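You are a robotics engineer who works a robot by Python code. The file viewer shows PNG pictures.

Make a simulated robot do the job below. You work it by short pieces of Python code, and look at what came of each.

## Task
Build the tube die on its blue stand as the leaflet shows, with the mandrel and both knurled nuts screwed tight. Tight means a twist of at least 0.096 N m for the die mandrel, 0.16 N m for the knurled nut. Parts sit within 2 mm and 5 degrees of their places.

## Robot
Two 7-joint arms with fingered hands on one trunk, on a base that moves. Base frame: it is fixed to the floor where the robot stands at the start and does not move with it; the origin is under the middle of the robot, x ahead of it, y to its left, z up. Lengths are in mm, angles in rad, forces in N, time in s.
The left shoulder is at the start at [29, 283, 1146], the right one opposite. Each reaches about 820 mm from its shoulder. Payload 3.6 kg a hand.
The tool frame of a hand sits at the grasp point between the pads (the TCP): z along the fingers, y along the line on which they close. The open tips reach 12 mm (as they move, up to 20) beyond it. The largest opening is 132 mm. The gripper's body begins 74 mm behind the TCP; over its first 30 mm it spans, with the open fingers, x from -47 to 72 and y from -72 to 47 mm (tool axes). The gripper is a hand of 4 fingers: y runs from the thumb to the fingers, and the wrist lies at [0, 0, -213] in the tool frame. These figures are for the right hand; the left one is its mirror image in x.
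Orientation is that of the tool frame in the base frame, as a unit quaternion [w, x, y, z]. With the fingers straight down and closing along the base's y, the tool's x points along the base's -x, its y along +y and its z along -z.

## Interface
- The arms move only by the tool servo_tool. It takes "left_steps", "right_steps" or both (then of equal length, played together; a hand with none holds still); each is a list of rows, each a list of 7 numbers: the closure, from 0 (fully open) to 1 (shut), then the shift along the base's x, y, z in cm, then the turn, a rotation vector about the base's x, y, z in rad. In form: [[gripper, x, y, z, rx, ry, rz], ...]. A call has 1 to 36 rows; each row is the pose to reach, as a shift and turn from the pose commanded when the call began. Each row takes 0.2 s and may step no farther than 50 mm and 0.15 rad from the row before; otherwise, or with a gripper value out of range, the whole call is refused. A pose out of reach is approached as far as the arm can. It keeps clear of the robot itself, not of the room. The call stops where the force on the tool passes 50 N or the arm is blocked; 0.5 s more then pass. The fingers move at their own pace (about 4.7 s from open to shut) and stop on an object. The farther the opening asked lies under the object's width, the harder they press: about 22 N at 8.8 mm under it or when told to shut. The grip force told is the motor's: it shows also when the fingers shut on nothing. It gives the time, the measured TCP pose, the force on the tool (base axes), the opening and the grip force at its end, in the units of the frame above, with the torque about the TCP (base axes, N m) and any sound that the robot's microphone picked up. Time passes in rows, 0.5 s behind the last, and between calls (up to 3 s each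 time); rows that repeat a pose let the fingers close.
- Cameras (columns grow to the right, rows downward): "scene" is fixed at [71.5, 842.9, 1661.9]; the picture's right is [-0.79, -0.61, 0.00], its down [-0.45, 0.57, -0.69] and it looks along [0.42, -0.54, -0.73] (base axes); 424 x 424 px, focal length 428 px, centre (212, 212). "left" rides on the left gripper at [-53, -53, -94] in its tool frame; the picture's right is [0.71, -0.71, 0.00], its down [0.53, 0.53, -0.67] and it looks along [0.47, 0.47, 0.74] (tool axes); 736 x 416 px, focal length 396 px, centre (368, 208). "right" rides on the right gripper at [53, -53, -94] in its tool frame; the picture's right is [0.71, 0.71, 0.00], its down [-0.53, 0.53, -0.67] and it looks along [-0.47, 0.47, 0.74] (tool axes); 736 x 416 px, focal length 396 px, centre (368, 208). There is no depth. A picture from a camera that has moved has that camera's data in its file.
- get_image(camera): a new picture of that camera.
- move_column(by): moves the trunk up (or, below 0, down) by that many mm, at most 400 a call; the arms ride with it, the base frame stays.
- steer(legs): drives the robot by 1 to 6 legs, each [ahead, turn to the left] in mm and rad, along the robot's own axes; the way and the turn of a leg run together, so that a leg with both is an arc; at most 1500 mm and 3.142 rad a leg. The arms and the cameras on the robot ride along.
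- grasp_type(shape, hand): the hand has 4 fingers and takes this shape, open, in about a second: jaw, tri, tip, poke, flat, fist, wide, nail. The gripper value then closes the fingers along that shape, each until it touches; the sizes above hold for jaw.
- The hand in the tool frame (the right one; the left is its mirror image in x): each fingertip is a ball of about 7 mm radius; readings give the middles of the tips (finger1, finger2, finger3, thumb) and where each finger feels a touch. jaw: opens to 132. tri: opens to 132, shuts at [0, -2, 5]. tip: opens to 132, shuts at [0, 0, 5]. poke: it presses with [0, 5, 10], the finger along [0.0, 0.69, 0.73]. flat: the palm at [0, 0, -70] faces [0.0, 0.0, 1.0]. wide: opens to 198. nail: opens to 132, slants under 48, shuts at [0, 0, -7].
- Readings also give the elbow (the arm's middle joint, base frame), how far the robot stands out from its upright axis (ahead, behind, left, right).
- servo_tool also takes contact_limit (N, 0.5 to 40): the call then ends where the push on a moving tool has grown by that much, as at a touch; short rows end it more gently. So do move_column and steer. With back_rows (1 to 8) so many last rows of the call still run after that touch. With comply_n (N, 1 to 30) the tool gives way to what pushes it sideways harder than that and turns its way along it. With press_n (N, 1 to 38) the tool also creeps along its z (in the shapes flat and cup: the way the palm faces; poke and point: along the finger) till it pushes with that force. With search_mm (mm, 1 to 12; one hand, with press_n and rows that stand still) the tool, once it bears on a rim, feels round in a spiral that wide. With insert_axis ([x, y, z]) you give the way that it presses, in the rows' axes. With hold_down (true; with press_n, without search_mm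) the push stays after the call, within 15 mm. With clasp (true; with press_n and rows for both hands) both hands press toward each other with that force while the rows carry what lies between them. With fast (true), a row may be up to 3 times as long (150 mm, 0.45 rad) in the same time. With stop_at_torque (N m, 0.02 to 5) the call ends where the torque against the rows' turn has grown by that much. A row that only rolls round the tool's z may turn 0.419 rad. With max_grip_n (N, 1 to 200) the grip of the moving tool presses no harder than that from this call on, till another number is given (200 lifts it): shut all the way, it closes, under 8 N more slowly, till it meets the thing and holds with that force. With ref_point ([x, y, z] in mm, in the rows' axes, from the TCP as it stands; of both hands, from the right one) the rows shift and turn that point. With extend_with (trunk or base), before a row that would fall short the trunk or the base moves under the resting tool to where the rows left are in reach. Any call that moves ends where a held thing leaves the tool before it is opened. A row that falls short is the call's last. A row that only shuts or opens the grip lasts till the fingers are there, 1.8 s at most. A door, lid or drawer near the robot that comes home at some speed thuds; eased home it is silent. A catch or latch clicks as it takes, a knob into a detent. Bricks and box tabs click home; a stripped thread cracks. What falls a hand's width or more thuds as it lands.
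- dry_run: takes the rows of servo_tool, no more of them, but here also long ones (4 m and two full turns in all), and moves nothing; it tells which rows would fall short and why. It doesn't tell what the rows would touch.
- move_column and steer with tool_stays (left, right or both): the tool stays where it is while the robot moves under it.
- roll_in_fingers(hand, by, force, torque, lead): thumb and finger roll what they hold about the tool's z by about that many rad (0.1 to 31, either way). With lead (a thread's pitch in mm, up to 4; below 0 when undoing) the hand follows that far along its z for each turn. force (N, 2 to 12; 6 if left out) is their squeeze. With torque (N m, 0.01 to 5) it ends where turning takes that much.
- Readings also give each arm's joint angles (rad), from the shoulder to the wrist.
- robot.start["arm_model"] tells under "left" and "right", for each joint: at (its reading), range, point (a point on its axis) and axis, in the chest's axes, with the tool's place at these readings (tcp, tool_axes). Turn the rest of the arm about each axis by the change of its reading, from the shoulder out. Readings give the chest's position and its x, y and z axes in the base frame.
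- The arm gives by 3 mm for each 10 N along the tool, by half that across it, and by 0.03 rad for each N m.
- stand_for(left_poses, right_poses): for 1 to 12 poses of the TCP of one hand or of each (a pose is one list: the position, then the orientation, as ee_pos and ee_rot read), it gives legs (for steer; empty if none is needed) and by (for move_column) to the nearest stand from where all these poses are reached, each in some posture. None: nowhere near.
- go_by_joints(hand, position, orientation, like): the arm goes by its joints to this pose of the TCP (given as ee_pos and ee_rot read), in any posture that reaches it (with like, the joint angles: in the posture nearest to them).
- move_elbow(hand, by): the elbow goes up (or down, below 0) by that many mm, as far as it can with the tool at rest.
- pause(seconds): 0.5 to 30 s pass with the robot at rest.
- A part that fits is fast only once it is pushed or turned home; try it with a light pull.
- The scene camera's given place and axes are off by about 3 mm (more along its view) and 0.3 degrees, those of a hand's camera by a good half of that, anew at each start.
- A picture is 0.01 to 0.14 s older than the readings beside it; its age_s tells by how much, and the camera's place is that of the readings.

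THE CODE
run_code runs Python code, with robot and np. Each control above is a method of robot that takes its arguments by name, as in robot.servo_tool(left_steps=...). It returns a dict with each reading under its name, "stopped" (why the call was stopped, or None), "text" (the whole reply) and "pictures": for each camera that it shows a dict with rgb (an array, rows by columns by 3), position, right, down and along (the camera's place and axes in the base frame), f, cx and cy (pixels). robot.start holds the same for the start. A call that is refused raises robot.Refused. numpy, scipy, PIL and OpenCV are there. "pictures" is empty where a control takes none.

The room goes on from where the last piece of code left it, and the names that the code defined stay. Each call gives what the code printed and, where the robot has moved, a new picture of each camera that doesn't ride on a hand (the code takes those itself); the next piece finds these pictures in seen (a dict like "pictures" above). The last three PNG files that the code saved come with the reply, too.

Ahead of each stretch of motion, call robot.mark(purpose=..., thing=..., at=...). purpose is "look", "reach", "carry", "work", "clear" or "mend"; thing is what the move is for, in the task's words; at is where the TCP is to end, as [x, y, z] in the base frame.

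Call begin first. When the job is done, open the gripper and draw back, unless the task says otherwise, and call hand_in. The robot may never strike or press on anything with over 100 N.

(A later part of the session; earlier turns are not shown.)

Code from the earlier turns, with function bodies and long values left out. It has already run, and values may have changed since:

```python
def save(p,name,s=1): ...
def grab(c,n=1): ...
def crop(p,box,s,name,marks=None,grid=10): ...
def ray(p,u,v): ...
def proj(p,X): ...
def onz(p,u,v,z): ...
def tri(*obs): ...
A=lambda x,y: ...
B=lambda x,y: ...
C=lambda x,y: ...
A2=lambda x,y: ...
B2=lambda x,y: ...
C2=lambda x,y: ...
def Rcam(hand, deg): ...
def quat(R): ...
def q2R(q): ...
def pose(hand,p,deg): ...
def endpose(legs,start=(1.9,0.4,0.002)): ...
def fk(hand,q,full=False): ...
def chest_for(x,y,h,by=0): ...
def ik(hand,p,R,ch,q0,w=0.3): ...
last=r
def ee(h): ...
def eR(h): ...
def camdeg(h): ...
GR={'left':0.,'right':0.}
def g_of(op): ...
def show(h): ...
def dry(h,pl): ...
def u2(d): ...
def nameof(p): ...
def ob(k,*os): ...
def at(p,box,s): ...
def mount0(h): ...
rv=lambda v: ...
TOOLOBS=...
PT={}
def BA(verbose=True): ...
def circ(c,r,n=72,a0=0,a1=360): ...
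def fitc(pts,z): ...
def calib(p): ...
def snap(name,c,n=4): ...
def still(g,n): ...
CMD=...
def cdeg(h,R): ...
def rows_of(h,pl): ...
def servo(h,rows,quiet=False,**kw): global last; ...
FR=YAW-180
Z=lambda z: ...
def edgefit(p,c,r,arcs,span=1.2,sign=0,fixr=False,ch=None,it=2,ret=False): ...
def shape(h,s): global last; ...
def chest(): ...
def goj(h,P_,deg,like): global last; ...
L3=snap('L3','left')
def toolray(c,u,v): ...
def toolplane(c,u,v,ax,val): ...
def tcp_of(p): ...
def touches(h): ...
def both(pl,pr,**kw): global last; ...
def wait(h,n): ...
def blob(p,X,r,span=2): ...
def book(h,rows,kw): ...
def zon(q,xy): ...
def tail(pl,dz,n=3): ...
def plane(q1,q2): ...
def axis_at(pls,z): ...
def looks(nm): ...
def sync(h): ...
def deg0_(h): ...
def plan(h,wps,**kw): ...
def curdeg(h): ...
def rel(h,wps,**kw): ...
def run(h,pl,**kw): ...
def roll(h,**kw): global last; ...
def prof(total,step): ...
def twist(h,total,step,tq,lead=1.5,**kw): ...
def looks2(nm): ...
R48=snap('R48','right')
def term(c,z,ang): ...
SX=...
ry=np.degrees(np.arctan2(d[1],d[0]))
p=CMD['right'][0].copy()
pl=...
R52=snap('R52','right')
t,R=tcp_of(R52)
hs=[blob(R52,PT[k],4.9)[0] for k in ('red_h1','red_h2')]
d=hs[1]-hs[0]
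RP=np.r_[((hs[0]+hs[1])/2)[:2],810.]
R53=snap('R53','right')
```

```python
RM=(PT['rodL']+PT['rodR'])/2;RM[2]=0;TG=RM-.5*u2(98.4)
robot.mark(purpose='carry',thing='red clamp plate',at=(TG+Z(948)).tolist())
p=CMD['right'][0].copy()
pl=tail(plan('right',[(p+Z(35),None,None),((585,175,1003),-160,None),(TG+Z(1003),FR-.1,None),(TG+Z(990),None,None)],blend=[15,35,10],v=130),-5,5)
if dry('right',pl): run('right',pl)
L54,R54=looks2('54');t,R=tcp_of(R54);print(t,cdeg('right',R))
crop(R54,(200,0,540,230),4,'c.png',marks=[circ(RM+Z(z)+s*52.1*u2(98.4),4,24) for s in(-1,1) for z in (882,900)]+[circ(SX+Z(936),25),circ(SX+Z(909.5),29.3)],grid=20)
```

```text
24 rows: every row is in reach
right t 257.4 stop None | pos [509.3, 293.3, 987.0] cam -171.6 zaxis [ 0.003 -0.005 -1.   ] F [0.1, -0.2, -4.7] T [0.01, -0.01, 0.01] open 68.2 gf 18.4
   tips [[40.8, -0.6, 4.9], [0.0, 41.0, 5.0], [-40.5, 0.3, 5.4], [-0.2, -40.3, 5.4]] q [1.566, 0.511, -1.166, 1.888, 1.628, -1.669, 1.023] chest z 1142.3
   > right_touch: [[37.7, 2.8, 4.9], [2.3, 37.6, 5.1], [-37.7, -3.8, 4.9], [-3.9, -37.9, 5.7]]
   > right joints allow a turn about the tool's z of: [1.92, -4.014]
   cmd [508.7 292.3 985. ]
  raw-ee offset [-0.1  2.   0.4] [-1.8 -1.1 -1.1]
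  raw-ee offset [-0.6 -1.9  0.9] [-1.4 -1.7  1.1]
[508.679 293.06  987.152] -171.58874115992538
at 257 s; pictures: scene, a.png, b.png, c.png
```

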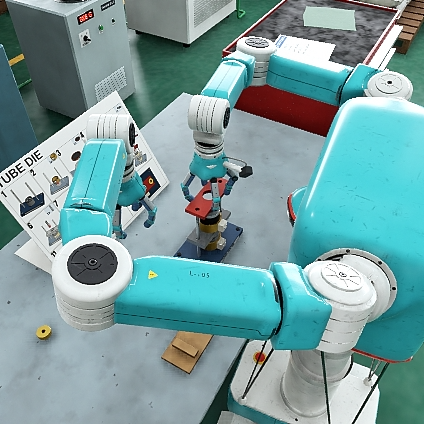

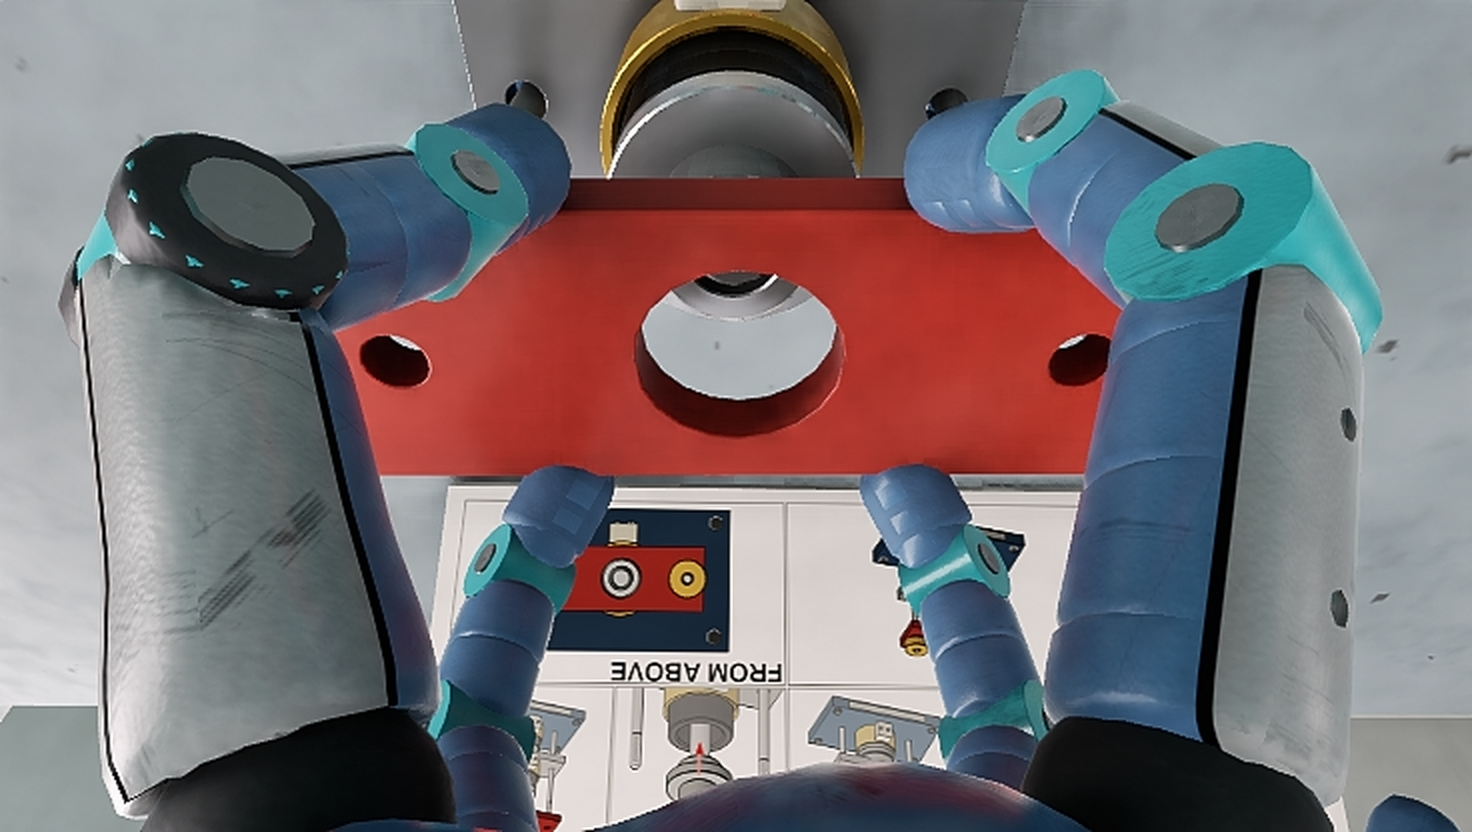

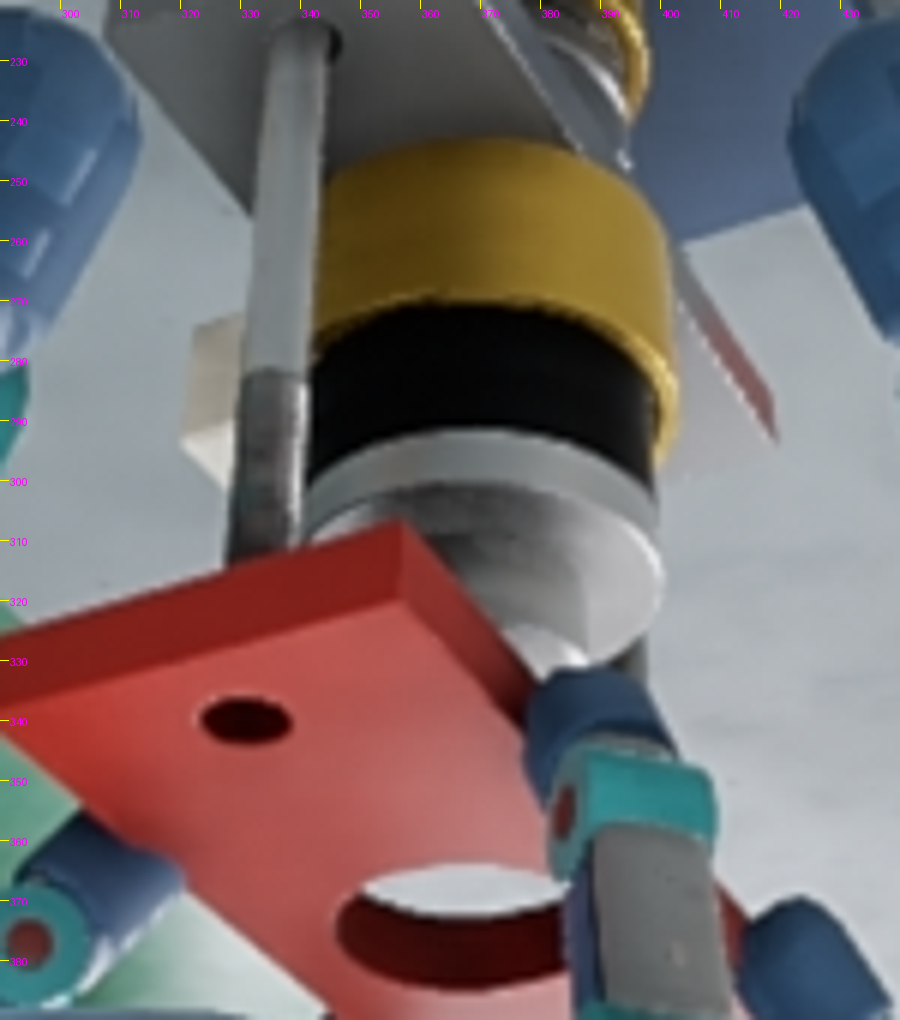

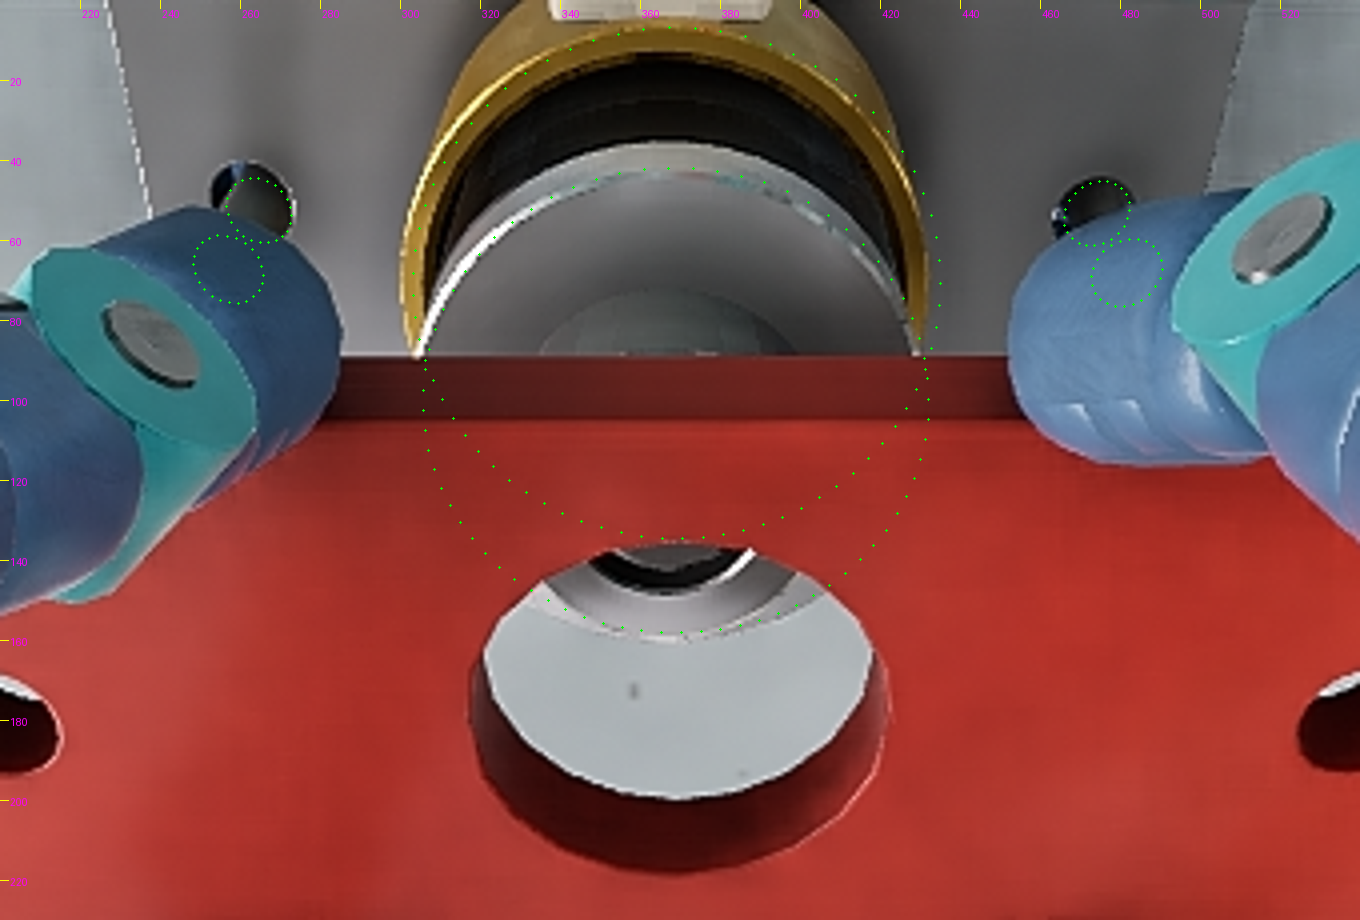

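```python
run('right',rel('right',[((.5,-.7,-5),0,None),((.5,-.7,-43),0,None)],v=18,blend=2),contact_limit=8)
L55,R55=looks2('55')
```

```text
right t 260.5 stop stopped in row 13 (right hand): the force on the tool changed by as much as was asked; the commanded pose now lies on the row's line, as far along as the tool got | pos [509.9, 291.3, 949.4] cam -171.6 zaxis [ 0.003 -0.003 -1.   ] F [-1.1, 1.4, -3.2] T [0.06, 0.01, 0.0] open 68.1 gf 18.2
   tips [[40.8, -0.6, 4.9], [0.0, 41.0, 5.0], [-40.5, 0.3, 5.4], [-0.2, -40.3, 5.4]] q [1.504, 0.501, -1.218, 1.897, 1.552, -1.623, 1.019] chest z 1142.3
   > right_touch: [[38.1, 2.9, 5.2], [3.2, 37.6, 5.1], [-37.8, -3.3, 5.3], [-2.7, -37.2, 5.0]]
   > right joints allow a turn about the tool's z of: [1.92, -4.014]
   > stopped in row 13 (right hand): the force on the tool changed by as much as was asked; the commanded pose now lies on the row's line, as far along as the tool got
   cmd [509.8 291.9 949.7]
  raw-ee offset [-0.2  2.   0.4] [-1.9 -1.2 -1.2]
  raw-ee offset [ 0.6 -0.1  1.3] [-2.6 -0.2  2. ]
at 260 s; pictures: scene, a.png, b.png
```

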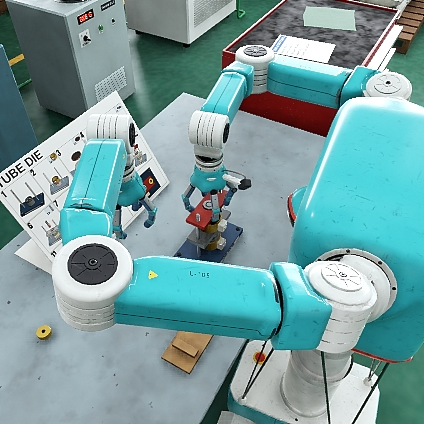

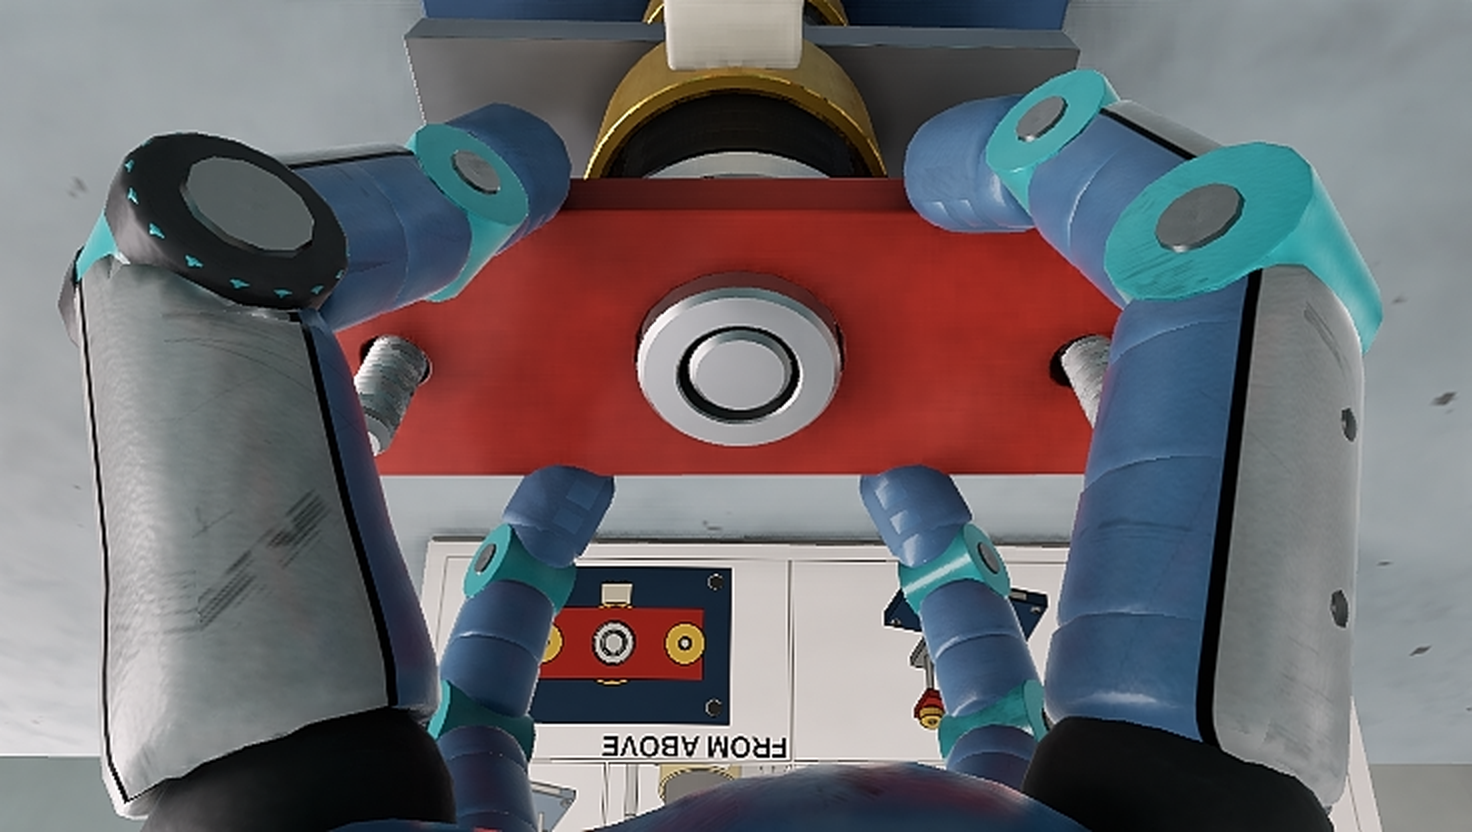

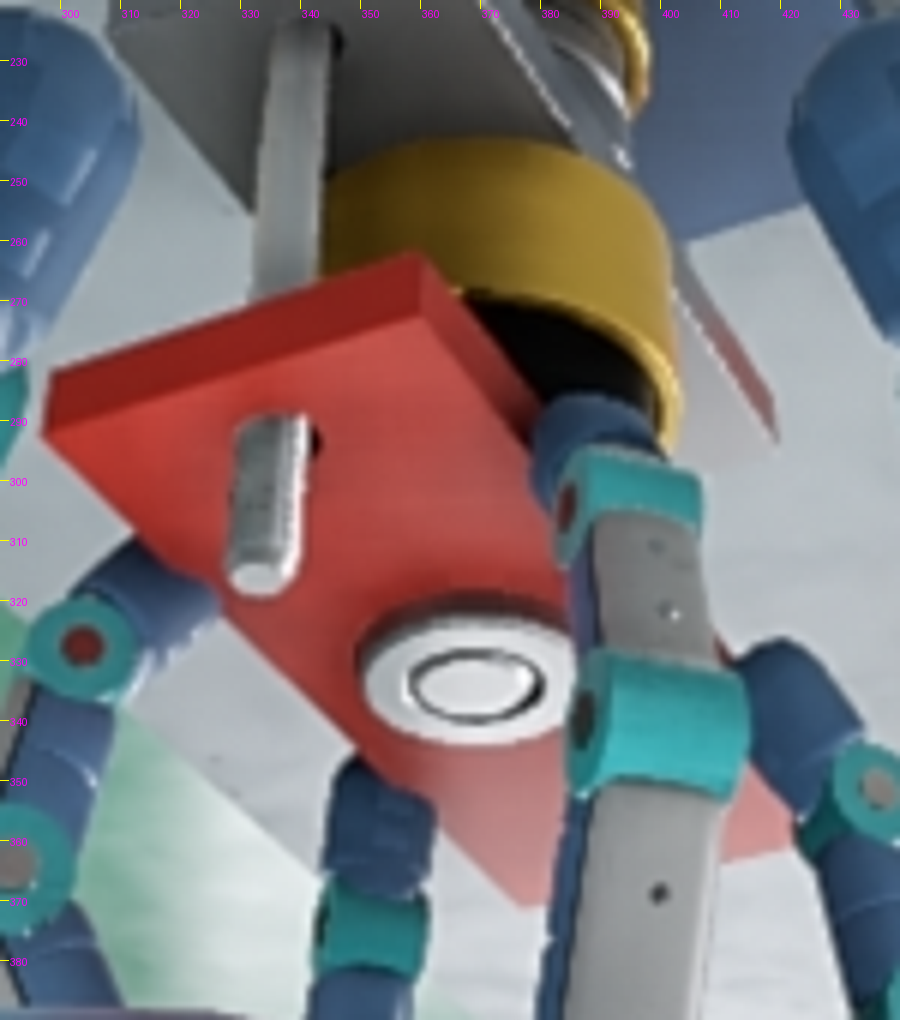

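```python
W=np.array([595,120,1030.])
robot.mark(purpose='clear',thing='red clamp plate',at=W.tolist())
servo('right',still(g_of(84),1),quiet=True);sync('right');sync('left')
N2=PT['nut2'].copy()
robot.mark(purpose='reach',thing='knurled nut',at=N2.tolist())
p=CMD['right'][0].copy()
pr=plan('right',[(p+Z(60),None,None),(W,-68,g_of(110))],blend=18)
pl=tail(plan('left',[(N2+[-8,-25,120],60,g_of(52)),(N2+Z(40),60,None)],v=160),-6)
both(pl,pr)
R56=snap('R56','right');save(R56,'b.png',2)
L56=snap('L56','left');save(L56,'a.png',2)
```

```text
left t 265.5 stop None | pos [634.2, 714.4, 849.1] cam 60.1 zaxis [ 0.002 -0.001 -1.   ] F [0.4, 0.0, 0.1] T [0.02, -0.03, -0.01] open 51.6 gf 0.0
   tips [[-33.3, 0.4, 4.8], [-0.2, 33.2, 4.6], [32.4, -0.4, 5.0], [-0.8, -33.1, 4.0]] q [1.292, 0.864, -1.337, 1.031, -1.553, 1.361, 0.412] chest z 1141.3
   > left joints allow a turn about the tool's z of: [3.316, -2.618]
   > right joints allow a turn about the tool's z of: [4.189, -1.745]
right t 265.5 stop None | pos [595.1, 121.5, 1029.7] cam -68.0 zaxis [-0.001 -0.006 -1.   ] F [-1.0, 0.3, 0.3] T [-0.01, 0.01, 0.01] open 108.7 gf 0.1
   tips [[60.2, -0.5, 6.2], [0.1, 60.9, 5.4], [-60.9, 0.0, 6.2], [0.2, -61.0, 5.1]] q [1.401, 1.068, -0.97, 2.047, 1.747, -1.763, -1.178] chest z 1141.3
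   > left joints allow a turn about the tool's z of: [3.316, -2.618]
   > right joints allow a turn about the tool's z of: [4.189, -1.745]
  raw-ee offset [ 1.7 -2.   0.2] [-1.2  0.6 -0.5]
  raw-ee offset [-0.5  1.  -0.3] [ 0.2  0.7 -0.9]
at 265 s; pictures: scene, b.png, a.png
```

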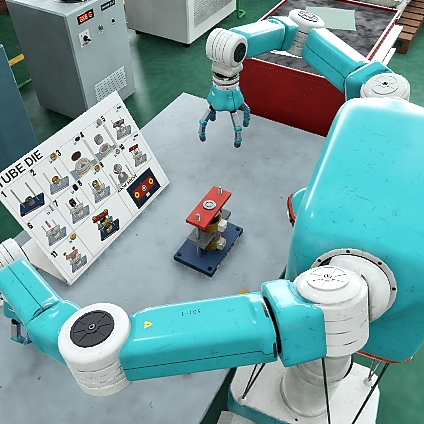

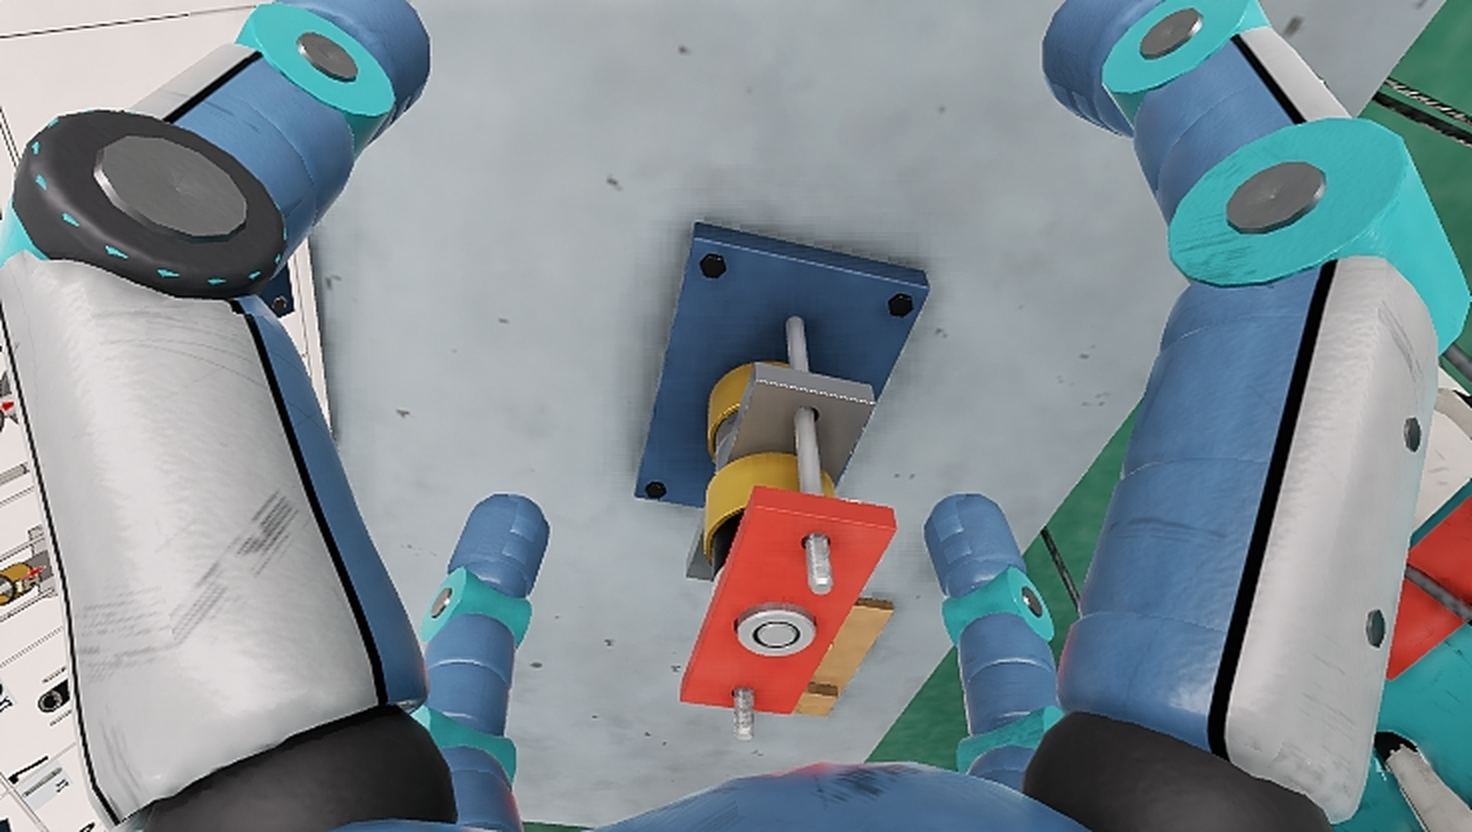

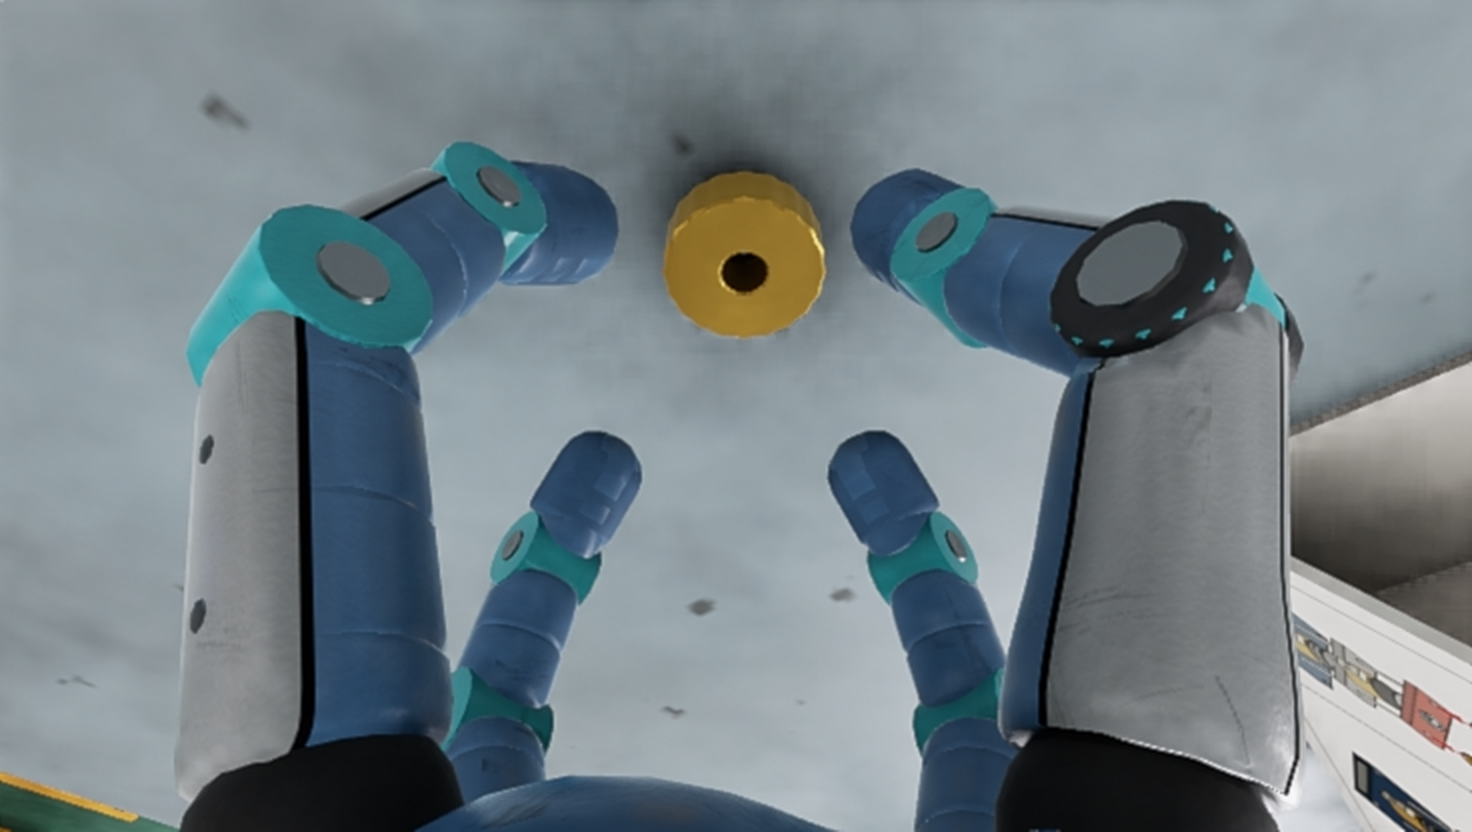

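```python
a=at(L56,(0,0),2);ob('nut2',a(744,273));ob('spot2',a(702,607));ob('spot1',a(843,595));ob('spot4',a(673,711));ob('spot13',a(68,681),(L3,363/2,143/2),A2(567,719)) if False else None
b=at(R56,(0,0),2);ob('bolt_fr',b(712.5,267));ob('bolt_nr',b(901,306.5));ob('bolt_fl',b(655.5,491.5));ob('rodR',b(821,586));ob('rodL',b(743.5,737));ob('c_nr',b(929,286));ob('spot2',b(536,665))
TOOLOBS[:]=[(c,P_,uv,(.7 if c=='left' else s)) for c,P_,uv,s in TOOLOBS]
BA()
for k in ['nut2','nut1','rodL','rodR','spot1','spot2']: print(k,PT[k].round(1))
N2=PT['nut2'].copy();t,R=tcp_of(L56);print(t)
o=edgefit(L56,N2-Z(.5),15,[(85,275)],span=2,ch=(1,0,-1),sign=-1,it=3);print(o,'bottom',zon(a(744,171),N2+o[1]*u2(60)))
```

```text
R1 rms 0.38 [('body', [-0.2, 1.3])]
R2 rms 0.15 []
R0 rms 0.32 []
S0 rms 0.21 []
S1 rms 0.16 []
R3 rms 0.21 []
R4 rms 0.21 []
R5 rms 0.31 []
R6 rms 0.33 []
L3 rms 0.38 []
L4 rms 0.52 [('ridge1', [-1.2, -0.3])]
L7 rms 0.34 []
L10 rms 0.46 []
L15 rms 0.26 []
R16 rms 0.24 []
L16 rms 0.33 []
R18 rms 0.25 []
R23 rms 0.23 []
R24 rms 0.43 [('nut2', [-1.4, 0.9])]
L31 rms 0.26 []
L42 rms 0.20 []
R47 rms 0.30 []
R48 rms 0.32 []
R56 rms 0.43 []
L56 rms 0.12 []
 tool right [ 0.  -0.3]
 tool right [ 0.6 -0.3]
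 tool right [2.4 2.9]
 tool right [0.9 3. ]
 tool left [-1.7 -0.8]
 tool left [-1.6  0.2]
 tool left [ 0.  -2.9]
 tool left [ 2.3 -2.3]
 tool left [ 0.  -1.1]
 tool left [ 1.6 -1.2]
scene [ 0.   2.3  6.1 -7.   0.5  3.9] right [-0.2 -0.2  0.9 -1.1 -1.6 -0.3 -0.7  1.2 -1.6  0.8 -0.9  0.2] left [-2.  -1.9  0.5 -0.7  0.6 -0.8  1.9 -0.8 -0.9  0.4  0.4  0.7]
nut2 [634.6 712.7 815.4]
nut1 [345.3 367.3 816.7]
rodL [501.3 344.1 966.2]
rodR [516.5 241.4 966.1]
spot1 [600.8 592.1 800.6]
spot2 [560.6 608.  800.6]
[633.74  713.967 848.804]
(array([634.67, 712.58, 814.91]), 14.99, 0.09, 64) bottom [642.1 725.7 804.9]
at 265 s; pictures: none, as the robot has not moved
```

```python
CMD['left']=[t,R];N2=np.r_[N2[:2],815.]
run('left',plan('left',[(N2+Z(20),60,None),(N2,60,g_of(42))],v=50,blend=8),quiet=True)
servo('left',still(g_of(20),3),max_grip_n=12)
L57=snap('L57','left');crop(L57,(270,60,470,280),4,'c.png',grid=20)
def looks3(nm,rod):
    L=snap('L'+nm,'left');R_=snap('R'+nm,'right');u,v=proj(R56,rod)[0].astype(int)
    crop(L,(270,40,470,260),5,'a.png',grid=20);crop(R_,(u-55,v-55,u+55,v+45),9,'b.png');return L,R_
RL=PT['rodL'].copy();RR=PT['rodR'].copy()
if len(touches('left'))==4:
    robot.mark(purpose='carry',thing='knurled nut',at=(RL+Z(10)).tolist())
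    pl=tail(plan('left',[(N2+Z(60),None,None),((520,410,1010),25,None),(RL+Z(44),25,None),(RL+Z(29),None,None)],blend=[25,35,10],v=170),-5,5)
    if dry('left',pl): run('left',pl)
    L58,R58=looks3('58',RL)
```

```text
left t 268.7 stop None | pos [635.5, 712.7, 814.9] cam 60.1 zaxis [ 0. -0. -1.] F [-0.4, 0.4, 0.1] T [0.01, -0.01, 0.0] open 26.8 gf 11.9
   tips [[-17.6, 0.7, 3.9], [0.7, 17.9, 4.3], [18.6, -0.5, 4.4], [0.2, -18.0, 3.8]] q [1.246, 0.813, -1.347, 0.969, -1.571, 1.306, 0.389] chest z 1141.3
   > left_mean force: [0.11, 0.16, 0.27]
   > left_touch: [[-14.0, 0.0, 3.8], [0.1, 14.2, 4.0], [13.6, -0.3, 4.1], [0.0, -14.9, 4.5]]
   > right_mean force: [0.02, -0.19, -0.17]
   > left joints allow a turn about the tool's z of: [3.316, -2.618]
   cmd [635.  712.7 814.9]
  raw-ee offset [-0.5  1.5 -0.8] [ 0.1 -2.7 -1.6]
22 rows: every row is in reach
left t 273.4 stop None | pos [501.0, 343.7, 990.5] cam 24.9 zaxis [ 0.001 -0.002 -1.   ] F [0.2, 0.3, -0.8] T [0.02, 0.01, -0.01] open 27.0 gf 12.3
   tips [[-17.6, 0.7, 3.9], [0.7, 17.9, 4.3], [18.6, -0.5, 4.4], [0.2, -18.0, 3.8]] q [1.656, 0.557, -1.264, 1.876, -1.443, 1.559, 1.038] chest z 1143.6
   > left_touch: [[-13.7, -0.2, 4.3], [-0.3, 14.0, 3.7], [13.7, -0.1, 4.4], [-0.1, -13.7, 3.6]]
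   > left joints allow a turn about the tool's z of: [4.014, -1.92]
   cmd [501.3 344.1 990.2]
  raw-ee offset [ 0.1 -0.1  0.9] [-0.4 -1.  -0. ]
  raw-ee offset [ 0.7 -2.3  0.8] [0.6 0.6 1. ]
at 273 s; pictures: scene, c.png, a.png, b.png
```

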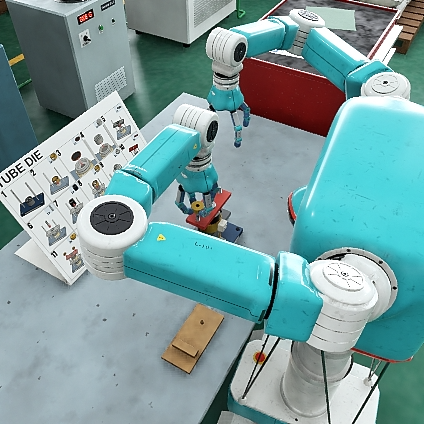

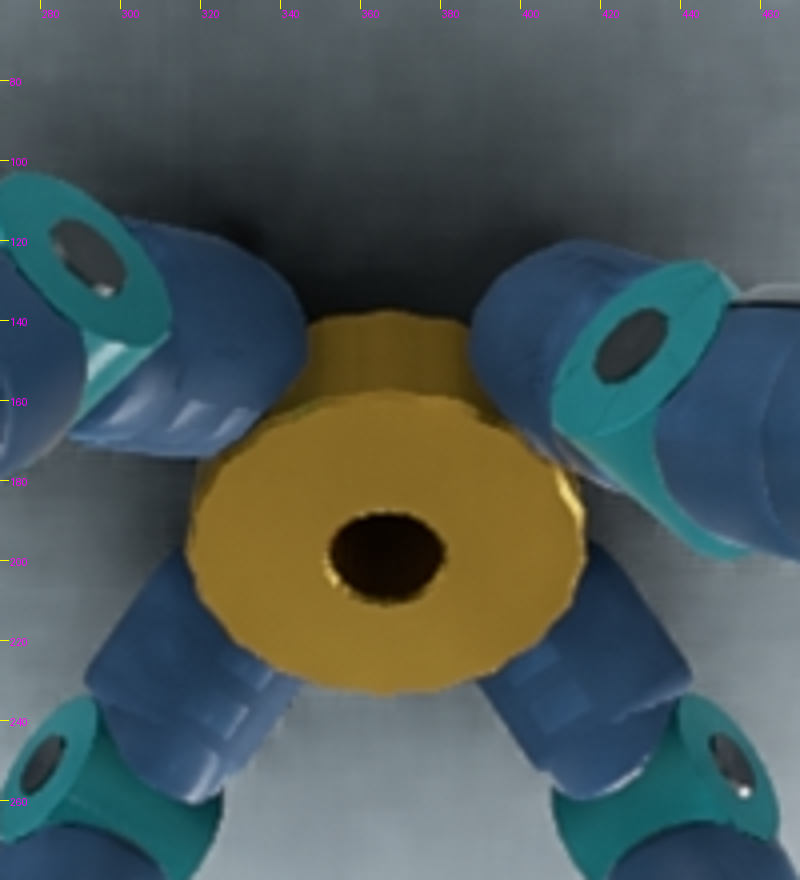

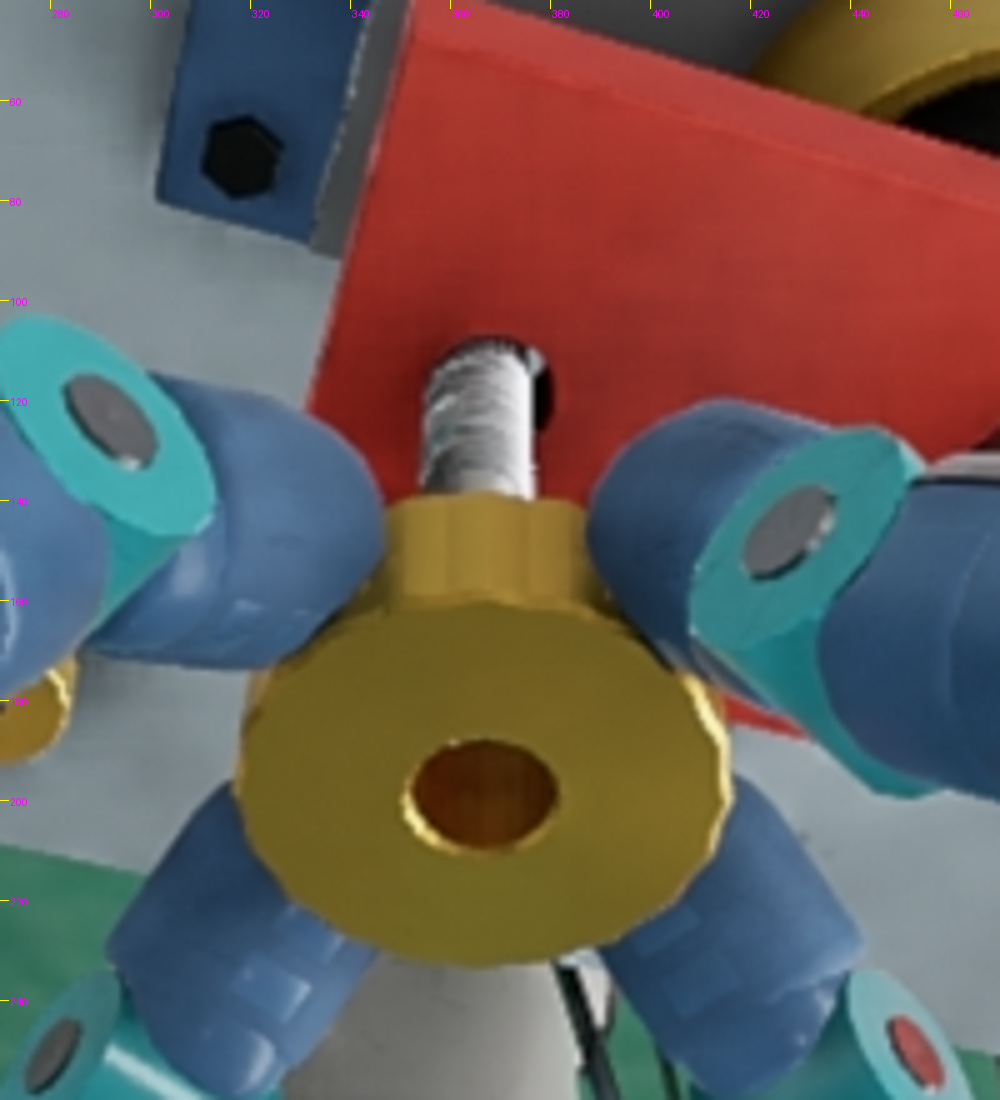

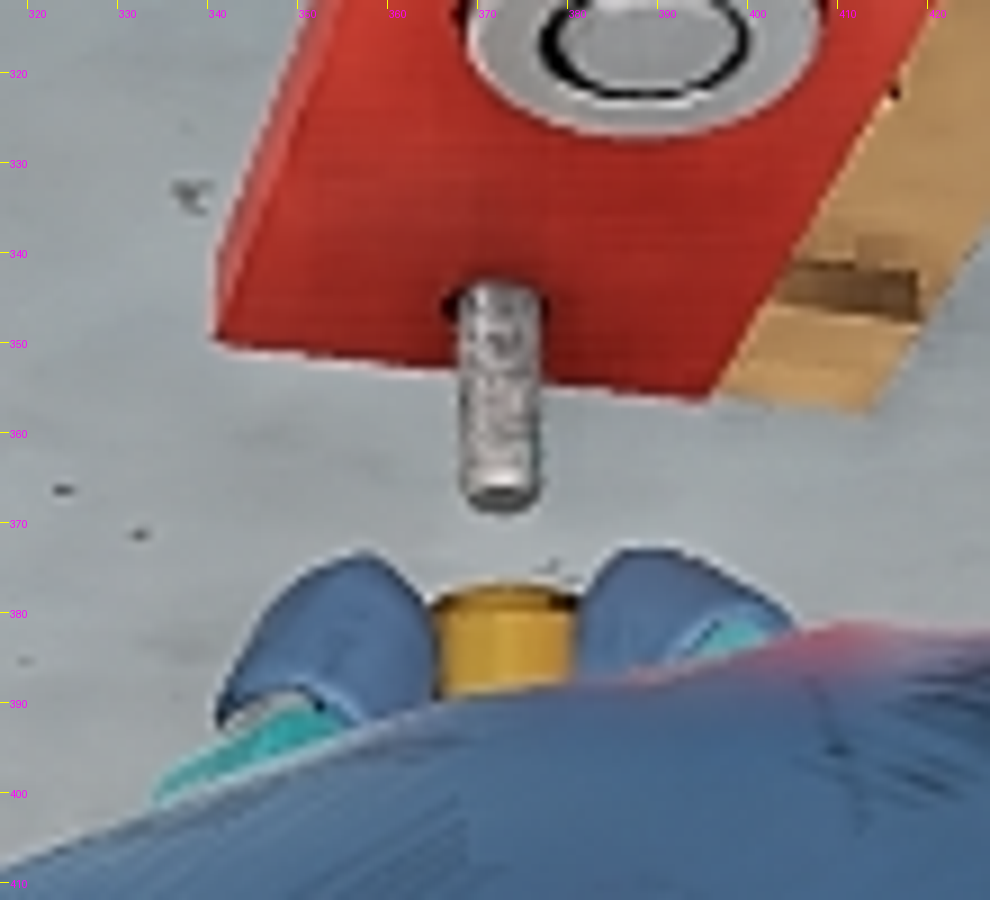

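```python
run('left',rel('left',[((.55,.75,-5),0,None),((.55,.75,-31),0,None)],v=14,blend=2),contact_limit=3.5)
L59,R59=looks3('59',RL)
```

```text
left t 276.5 stop stopped in row 13 (left hand): the force on the tool changed by as much as was asked; the commanded pose now lies on the row's line, as far along as the tool got | pos [500.6, 343.1, 966.2] cam 24.9 zaxis [ 0.  0. -1.] F [-1.3, 1.4, -1.1] T [0.05, -0.03, 0.0] open 26.9 gf 12.3
   tips [[-17.6, 0.7, 3.9], [0.7, 17.9, 4.3], [16.6, -0.7, 3.4], [0.2, -18.0, 3.8]] q [1.618, 0.545, -1.3, 1.881, -1.496, 1.527, 1.042] chest z 1143.5
   > left_touch: [[-14.2, 0.2, 4.4], [-0.4, 14.0, 3.6], [12.1, -0.3, 3.3], [0.4, -14.1, 4.2]]
   > left joints allow a turn about the tool's z of: [4.014, -1.92]
   > stopped in row 13 (left hand): the force on the tool changed by as much as was asked; the commanded pose now lies on the row's line, as far along as the tool got
   cmd [501.9 342.9 965.6]
  raw-ee offset [ 2.2  1.  -0.7] [ 0.3 -1.4  1.6]
  raw-ee offset [ 0.7 -2.2  0.8] [0.4 0.6 1.1]
at 276 s; pictures: scene, a.png, b.png
```

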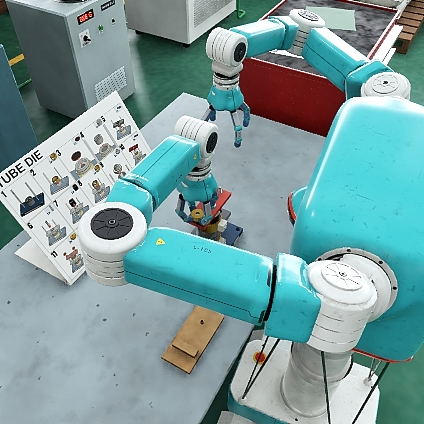

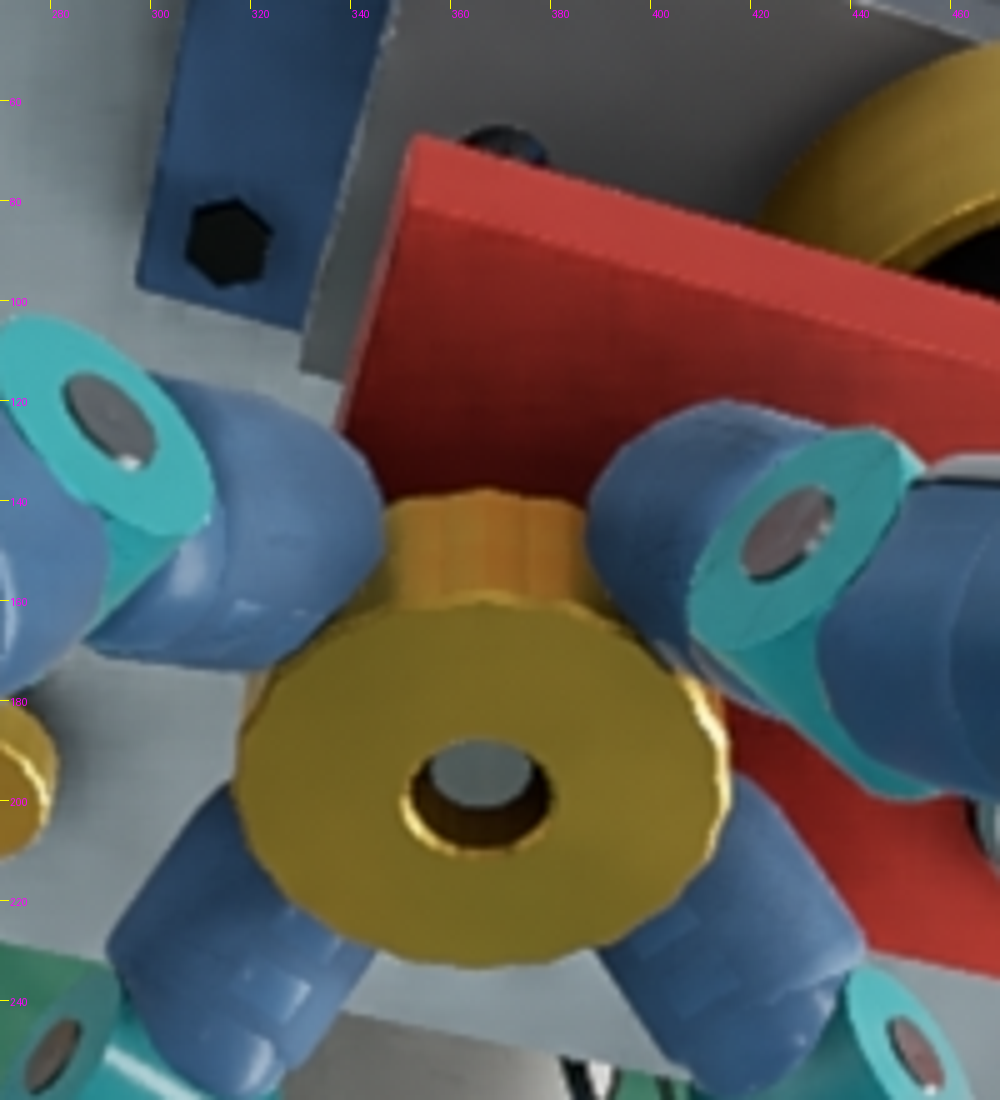

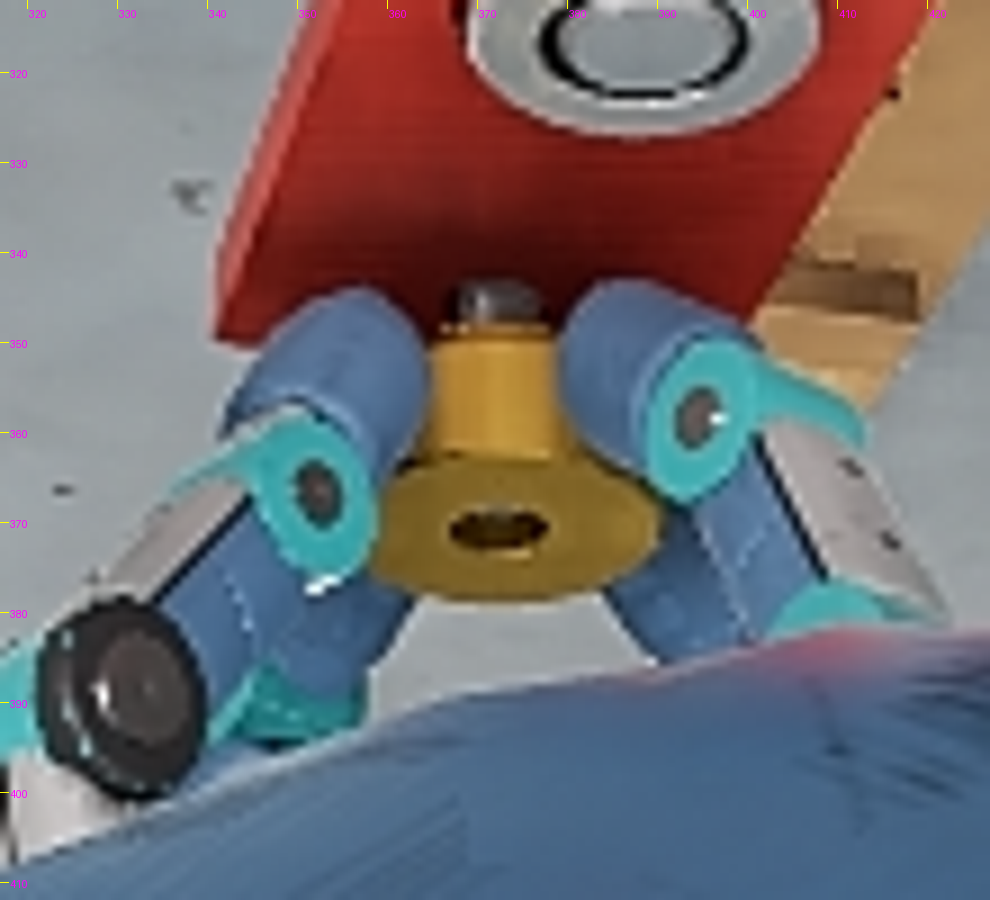

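```python
robot.mark(purpose='work',thing='knurled nut',at=[501.3,344.1,960])
def stroke(h,tq=.12,step=.3,press=3,dxy=(0,0),**kw):
    total=last[h+'_joint angles'][6]+2.88;g=GR[h];xs=prof(total,step)
    return servo(h,[[g,0,0,0,0,0,float(-x)] for x in xs],stop_at_torque=tq,press_n=press,**kw)
stroke('left')
L60,R60=looks3('60',RL)
```

```text
left t 280.0 stop None | pos [501.8, 344.5, 965.4] cam 160.2 zaxis [-0.001  0.004 -1.   ] F [-0.9, 2.0, 1.4] T [0.04, 0.01, 0.05] open 27.5 gf 12.2
   tips [[-17.6, 0.7, 3.9], [0.7, 17.9, 4.3], [18.2, -0.3, 4.1], [0.2, -18.0, 3.8]] q [1.557, 0.524, -1.236, 1.878, -1.539, 1.599, -2.878] chest z 1143.6
   > left_touch: [[-14.0, -0.4, 4.2], [0.2, 13.6, 3.7], [14.6, 0.2, 4.1], [-1.2, -14.5, 4.0]]
   > left joints allow a turn about the tool's z of: [0.0, -5.934]
   cmd [501.2 344.3 964.7]
  raw-ee offset [-1.6  0.9 -1.1] [-0.9 -1.1 -0.4]
  raw-ee offset [ 0.7 -2.2  0.8] [0.3 0.5 1.2]
at 280 s; pictures: scene, a.png, b.png
```

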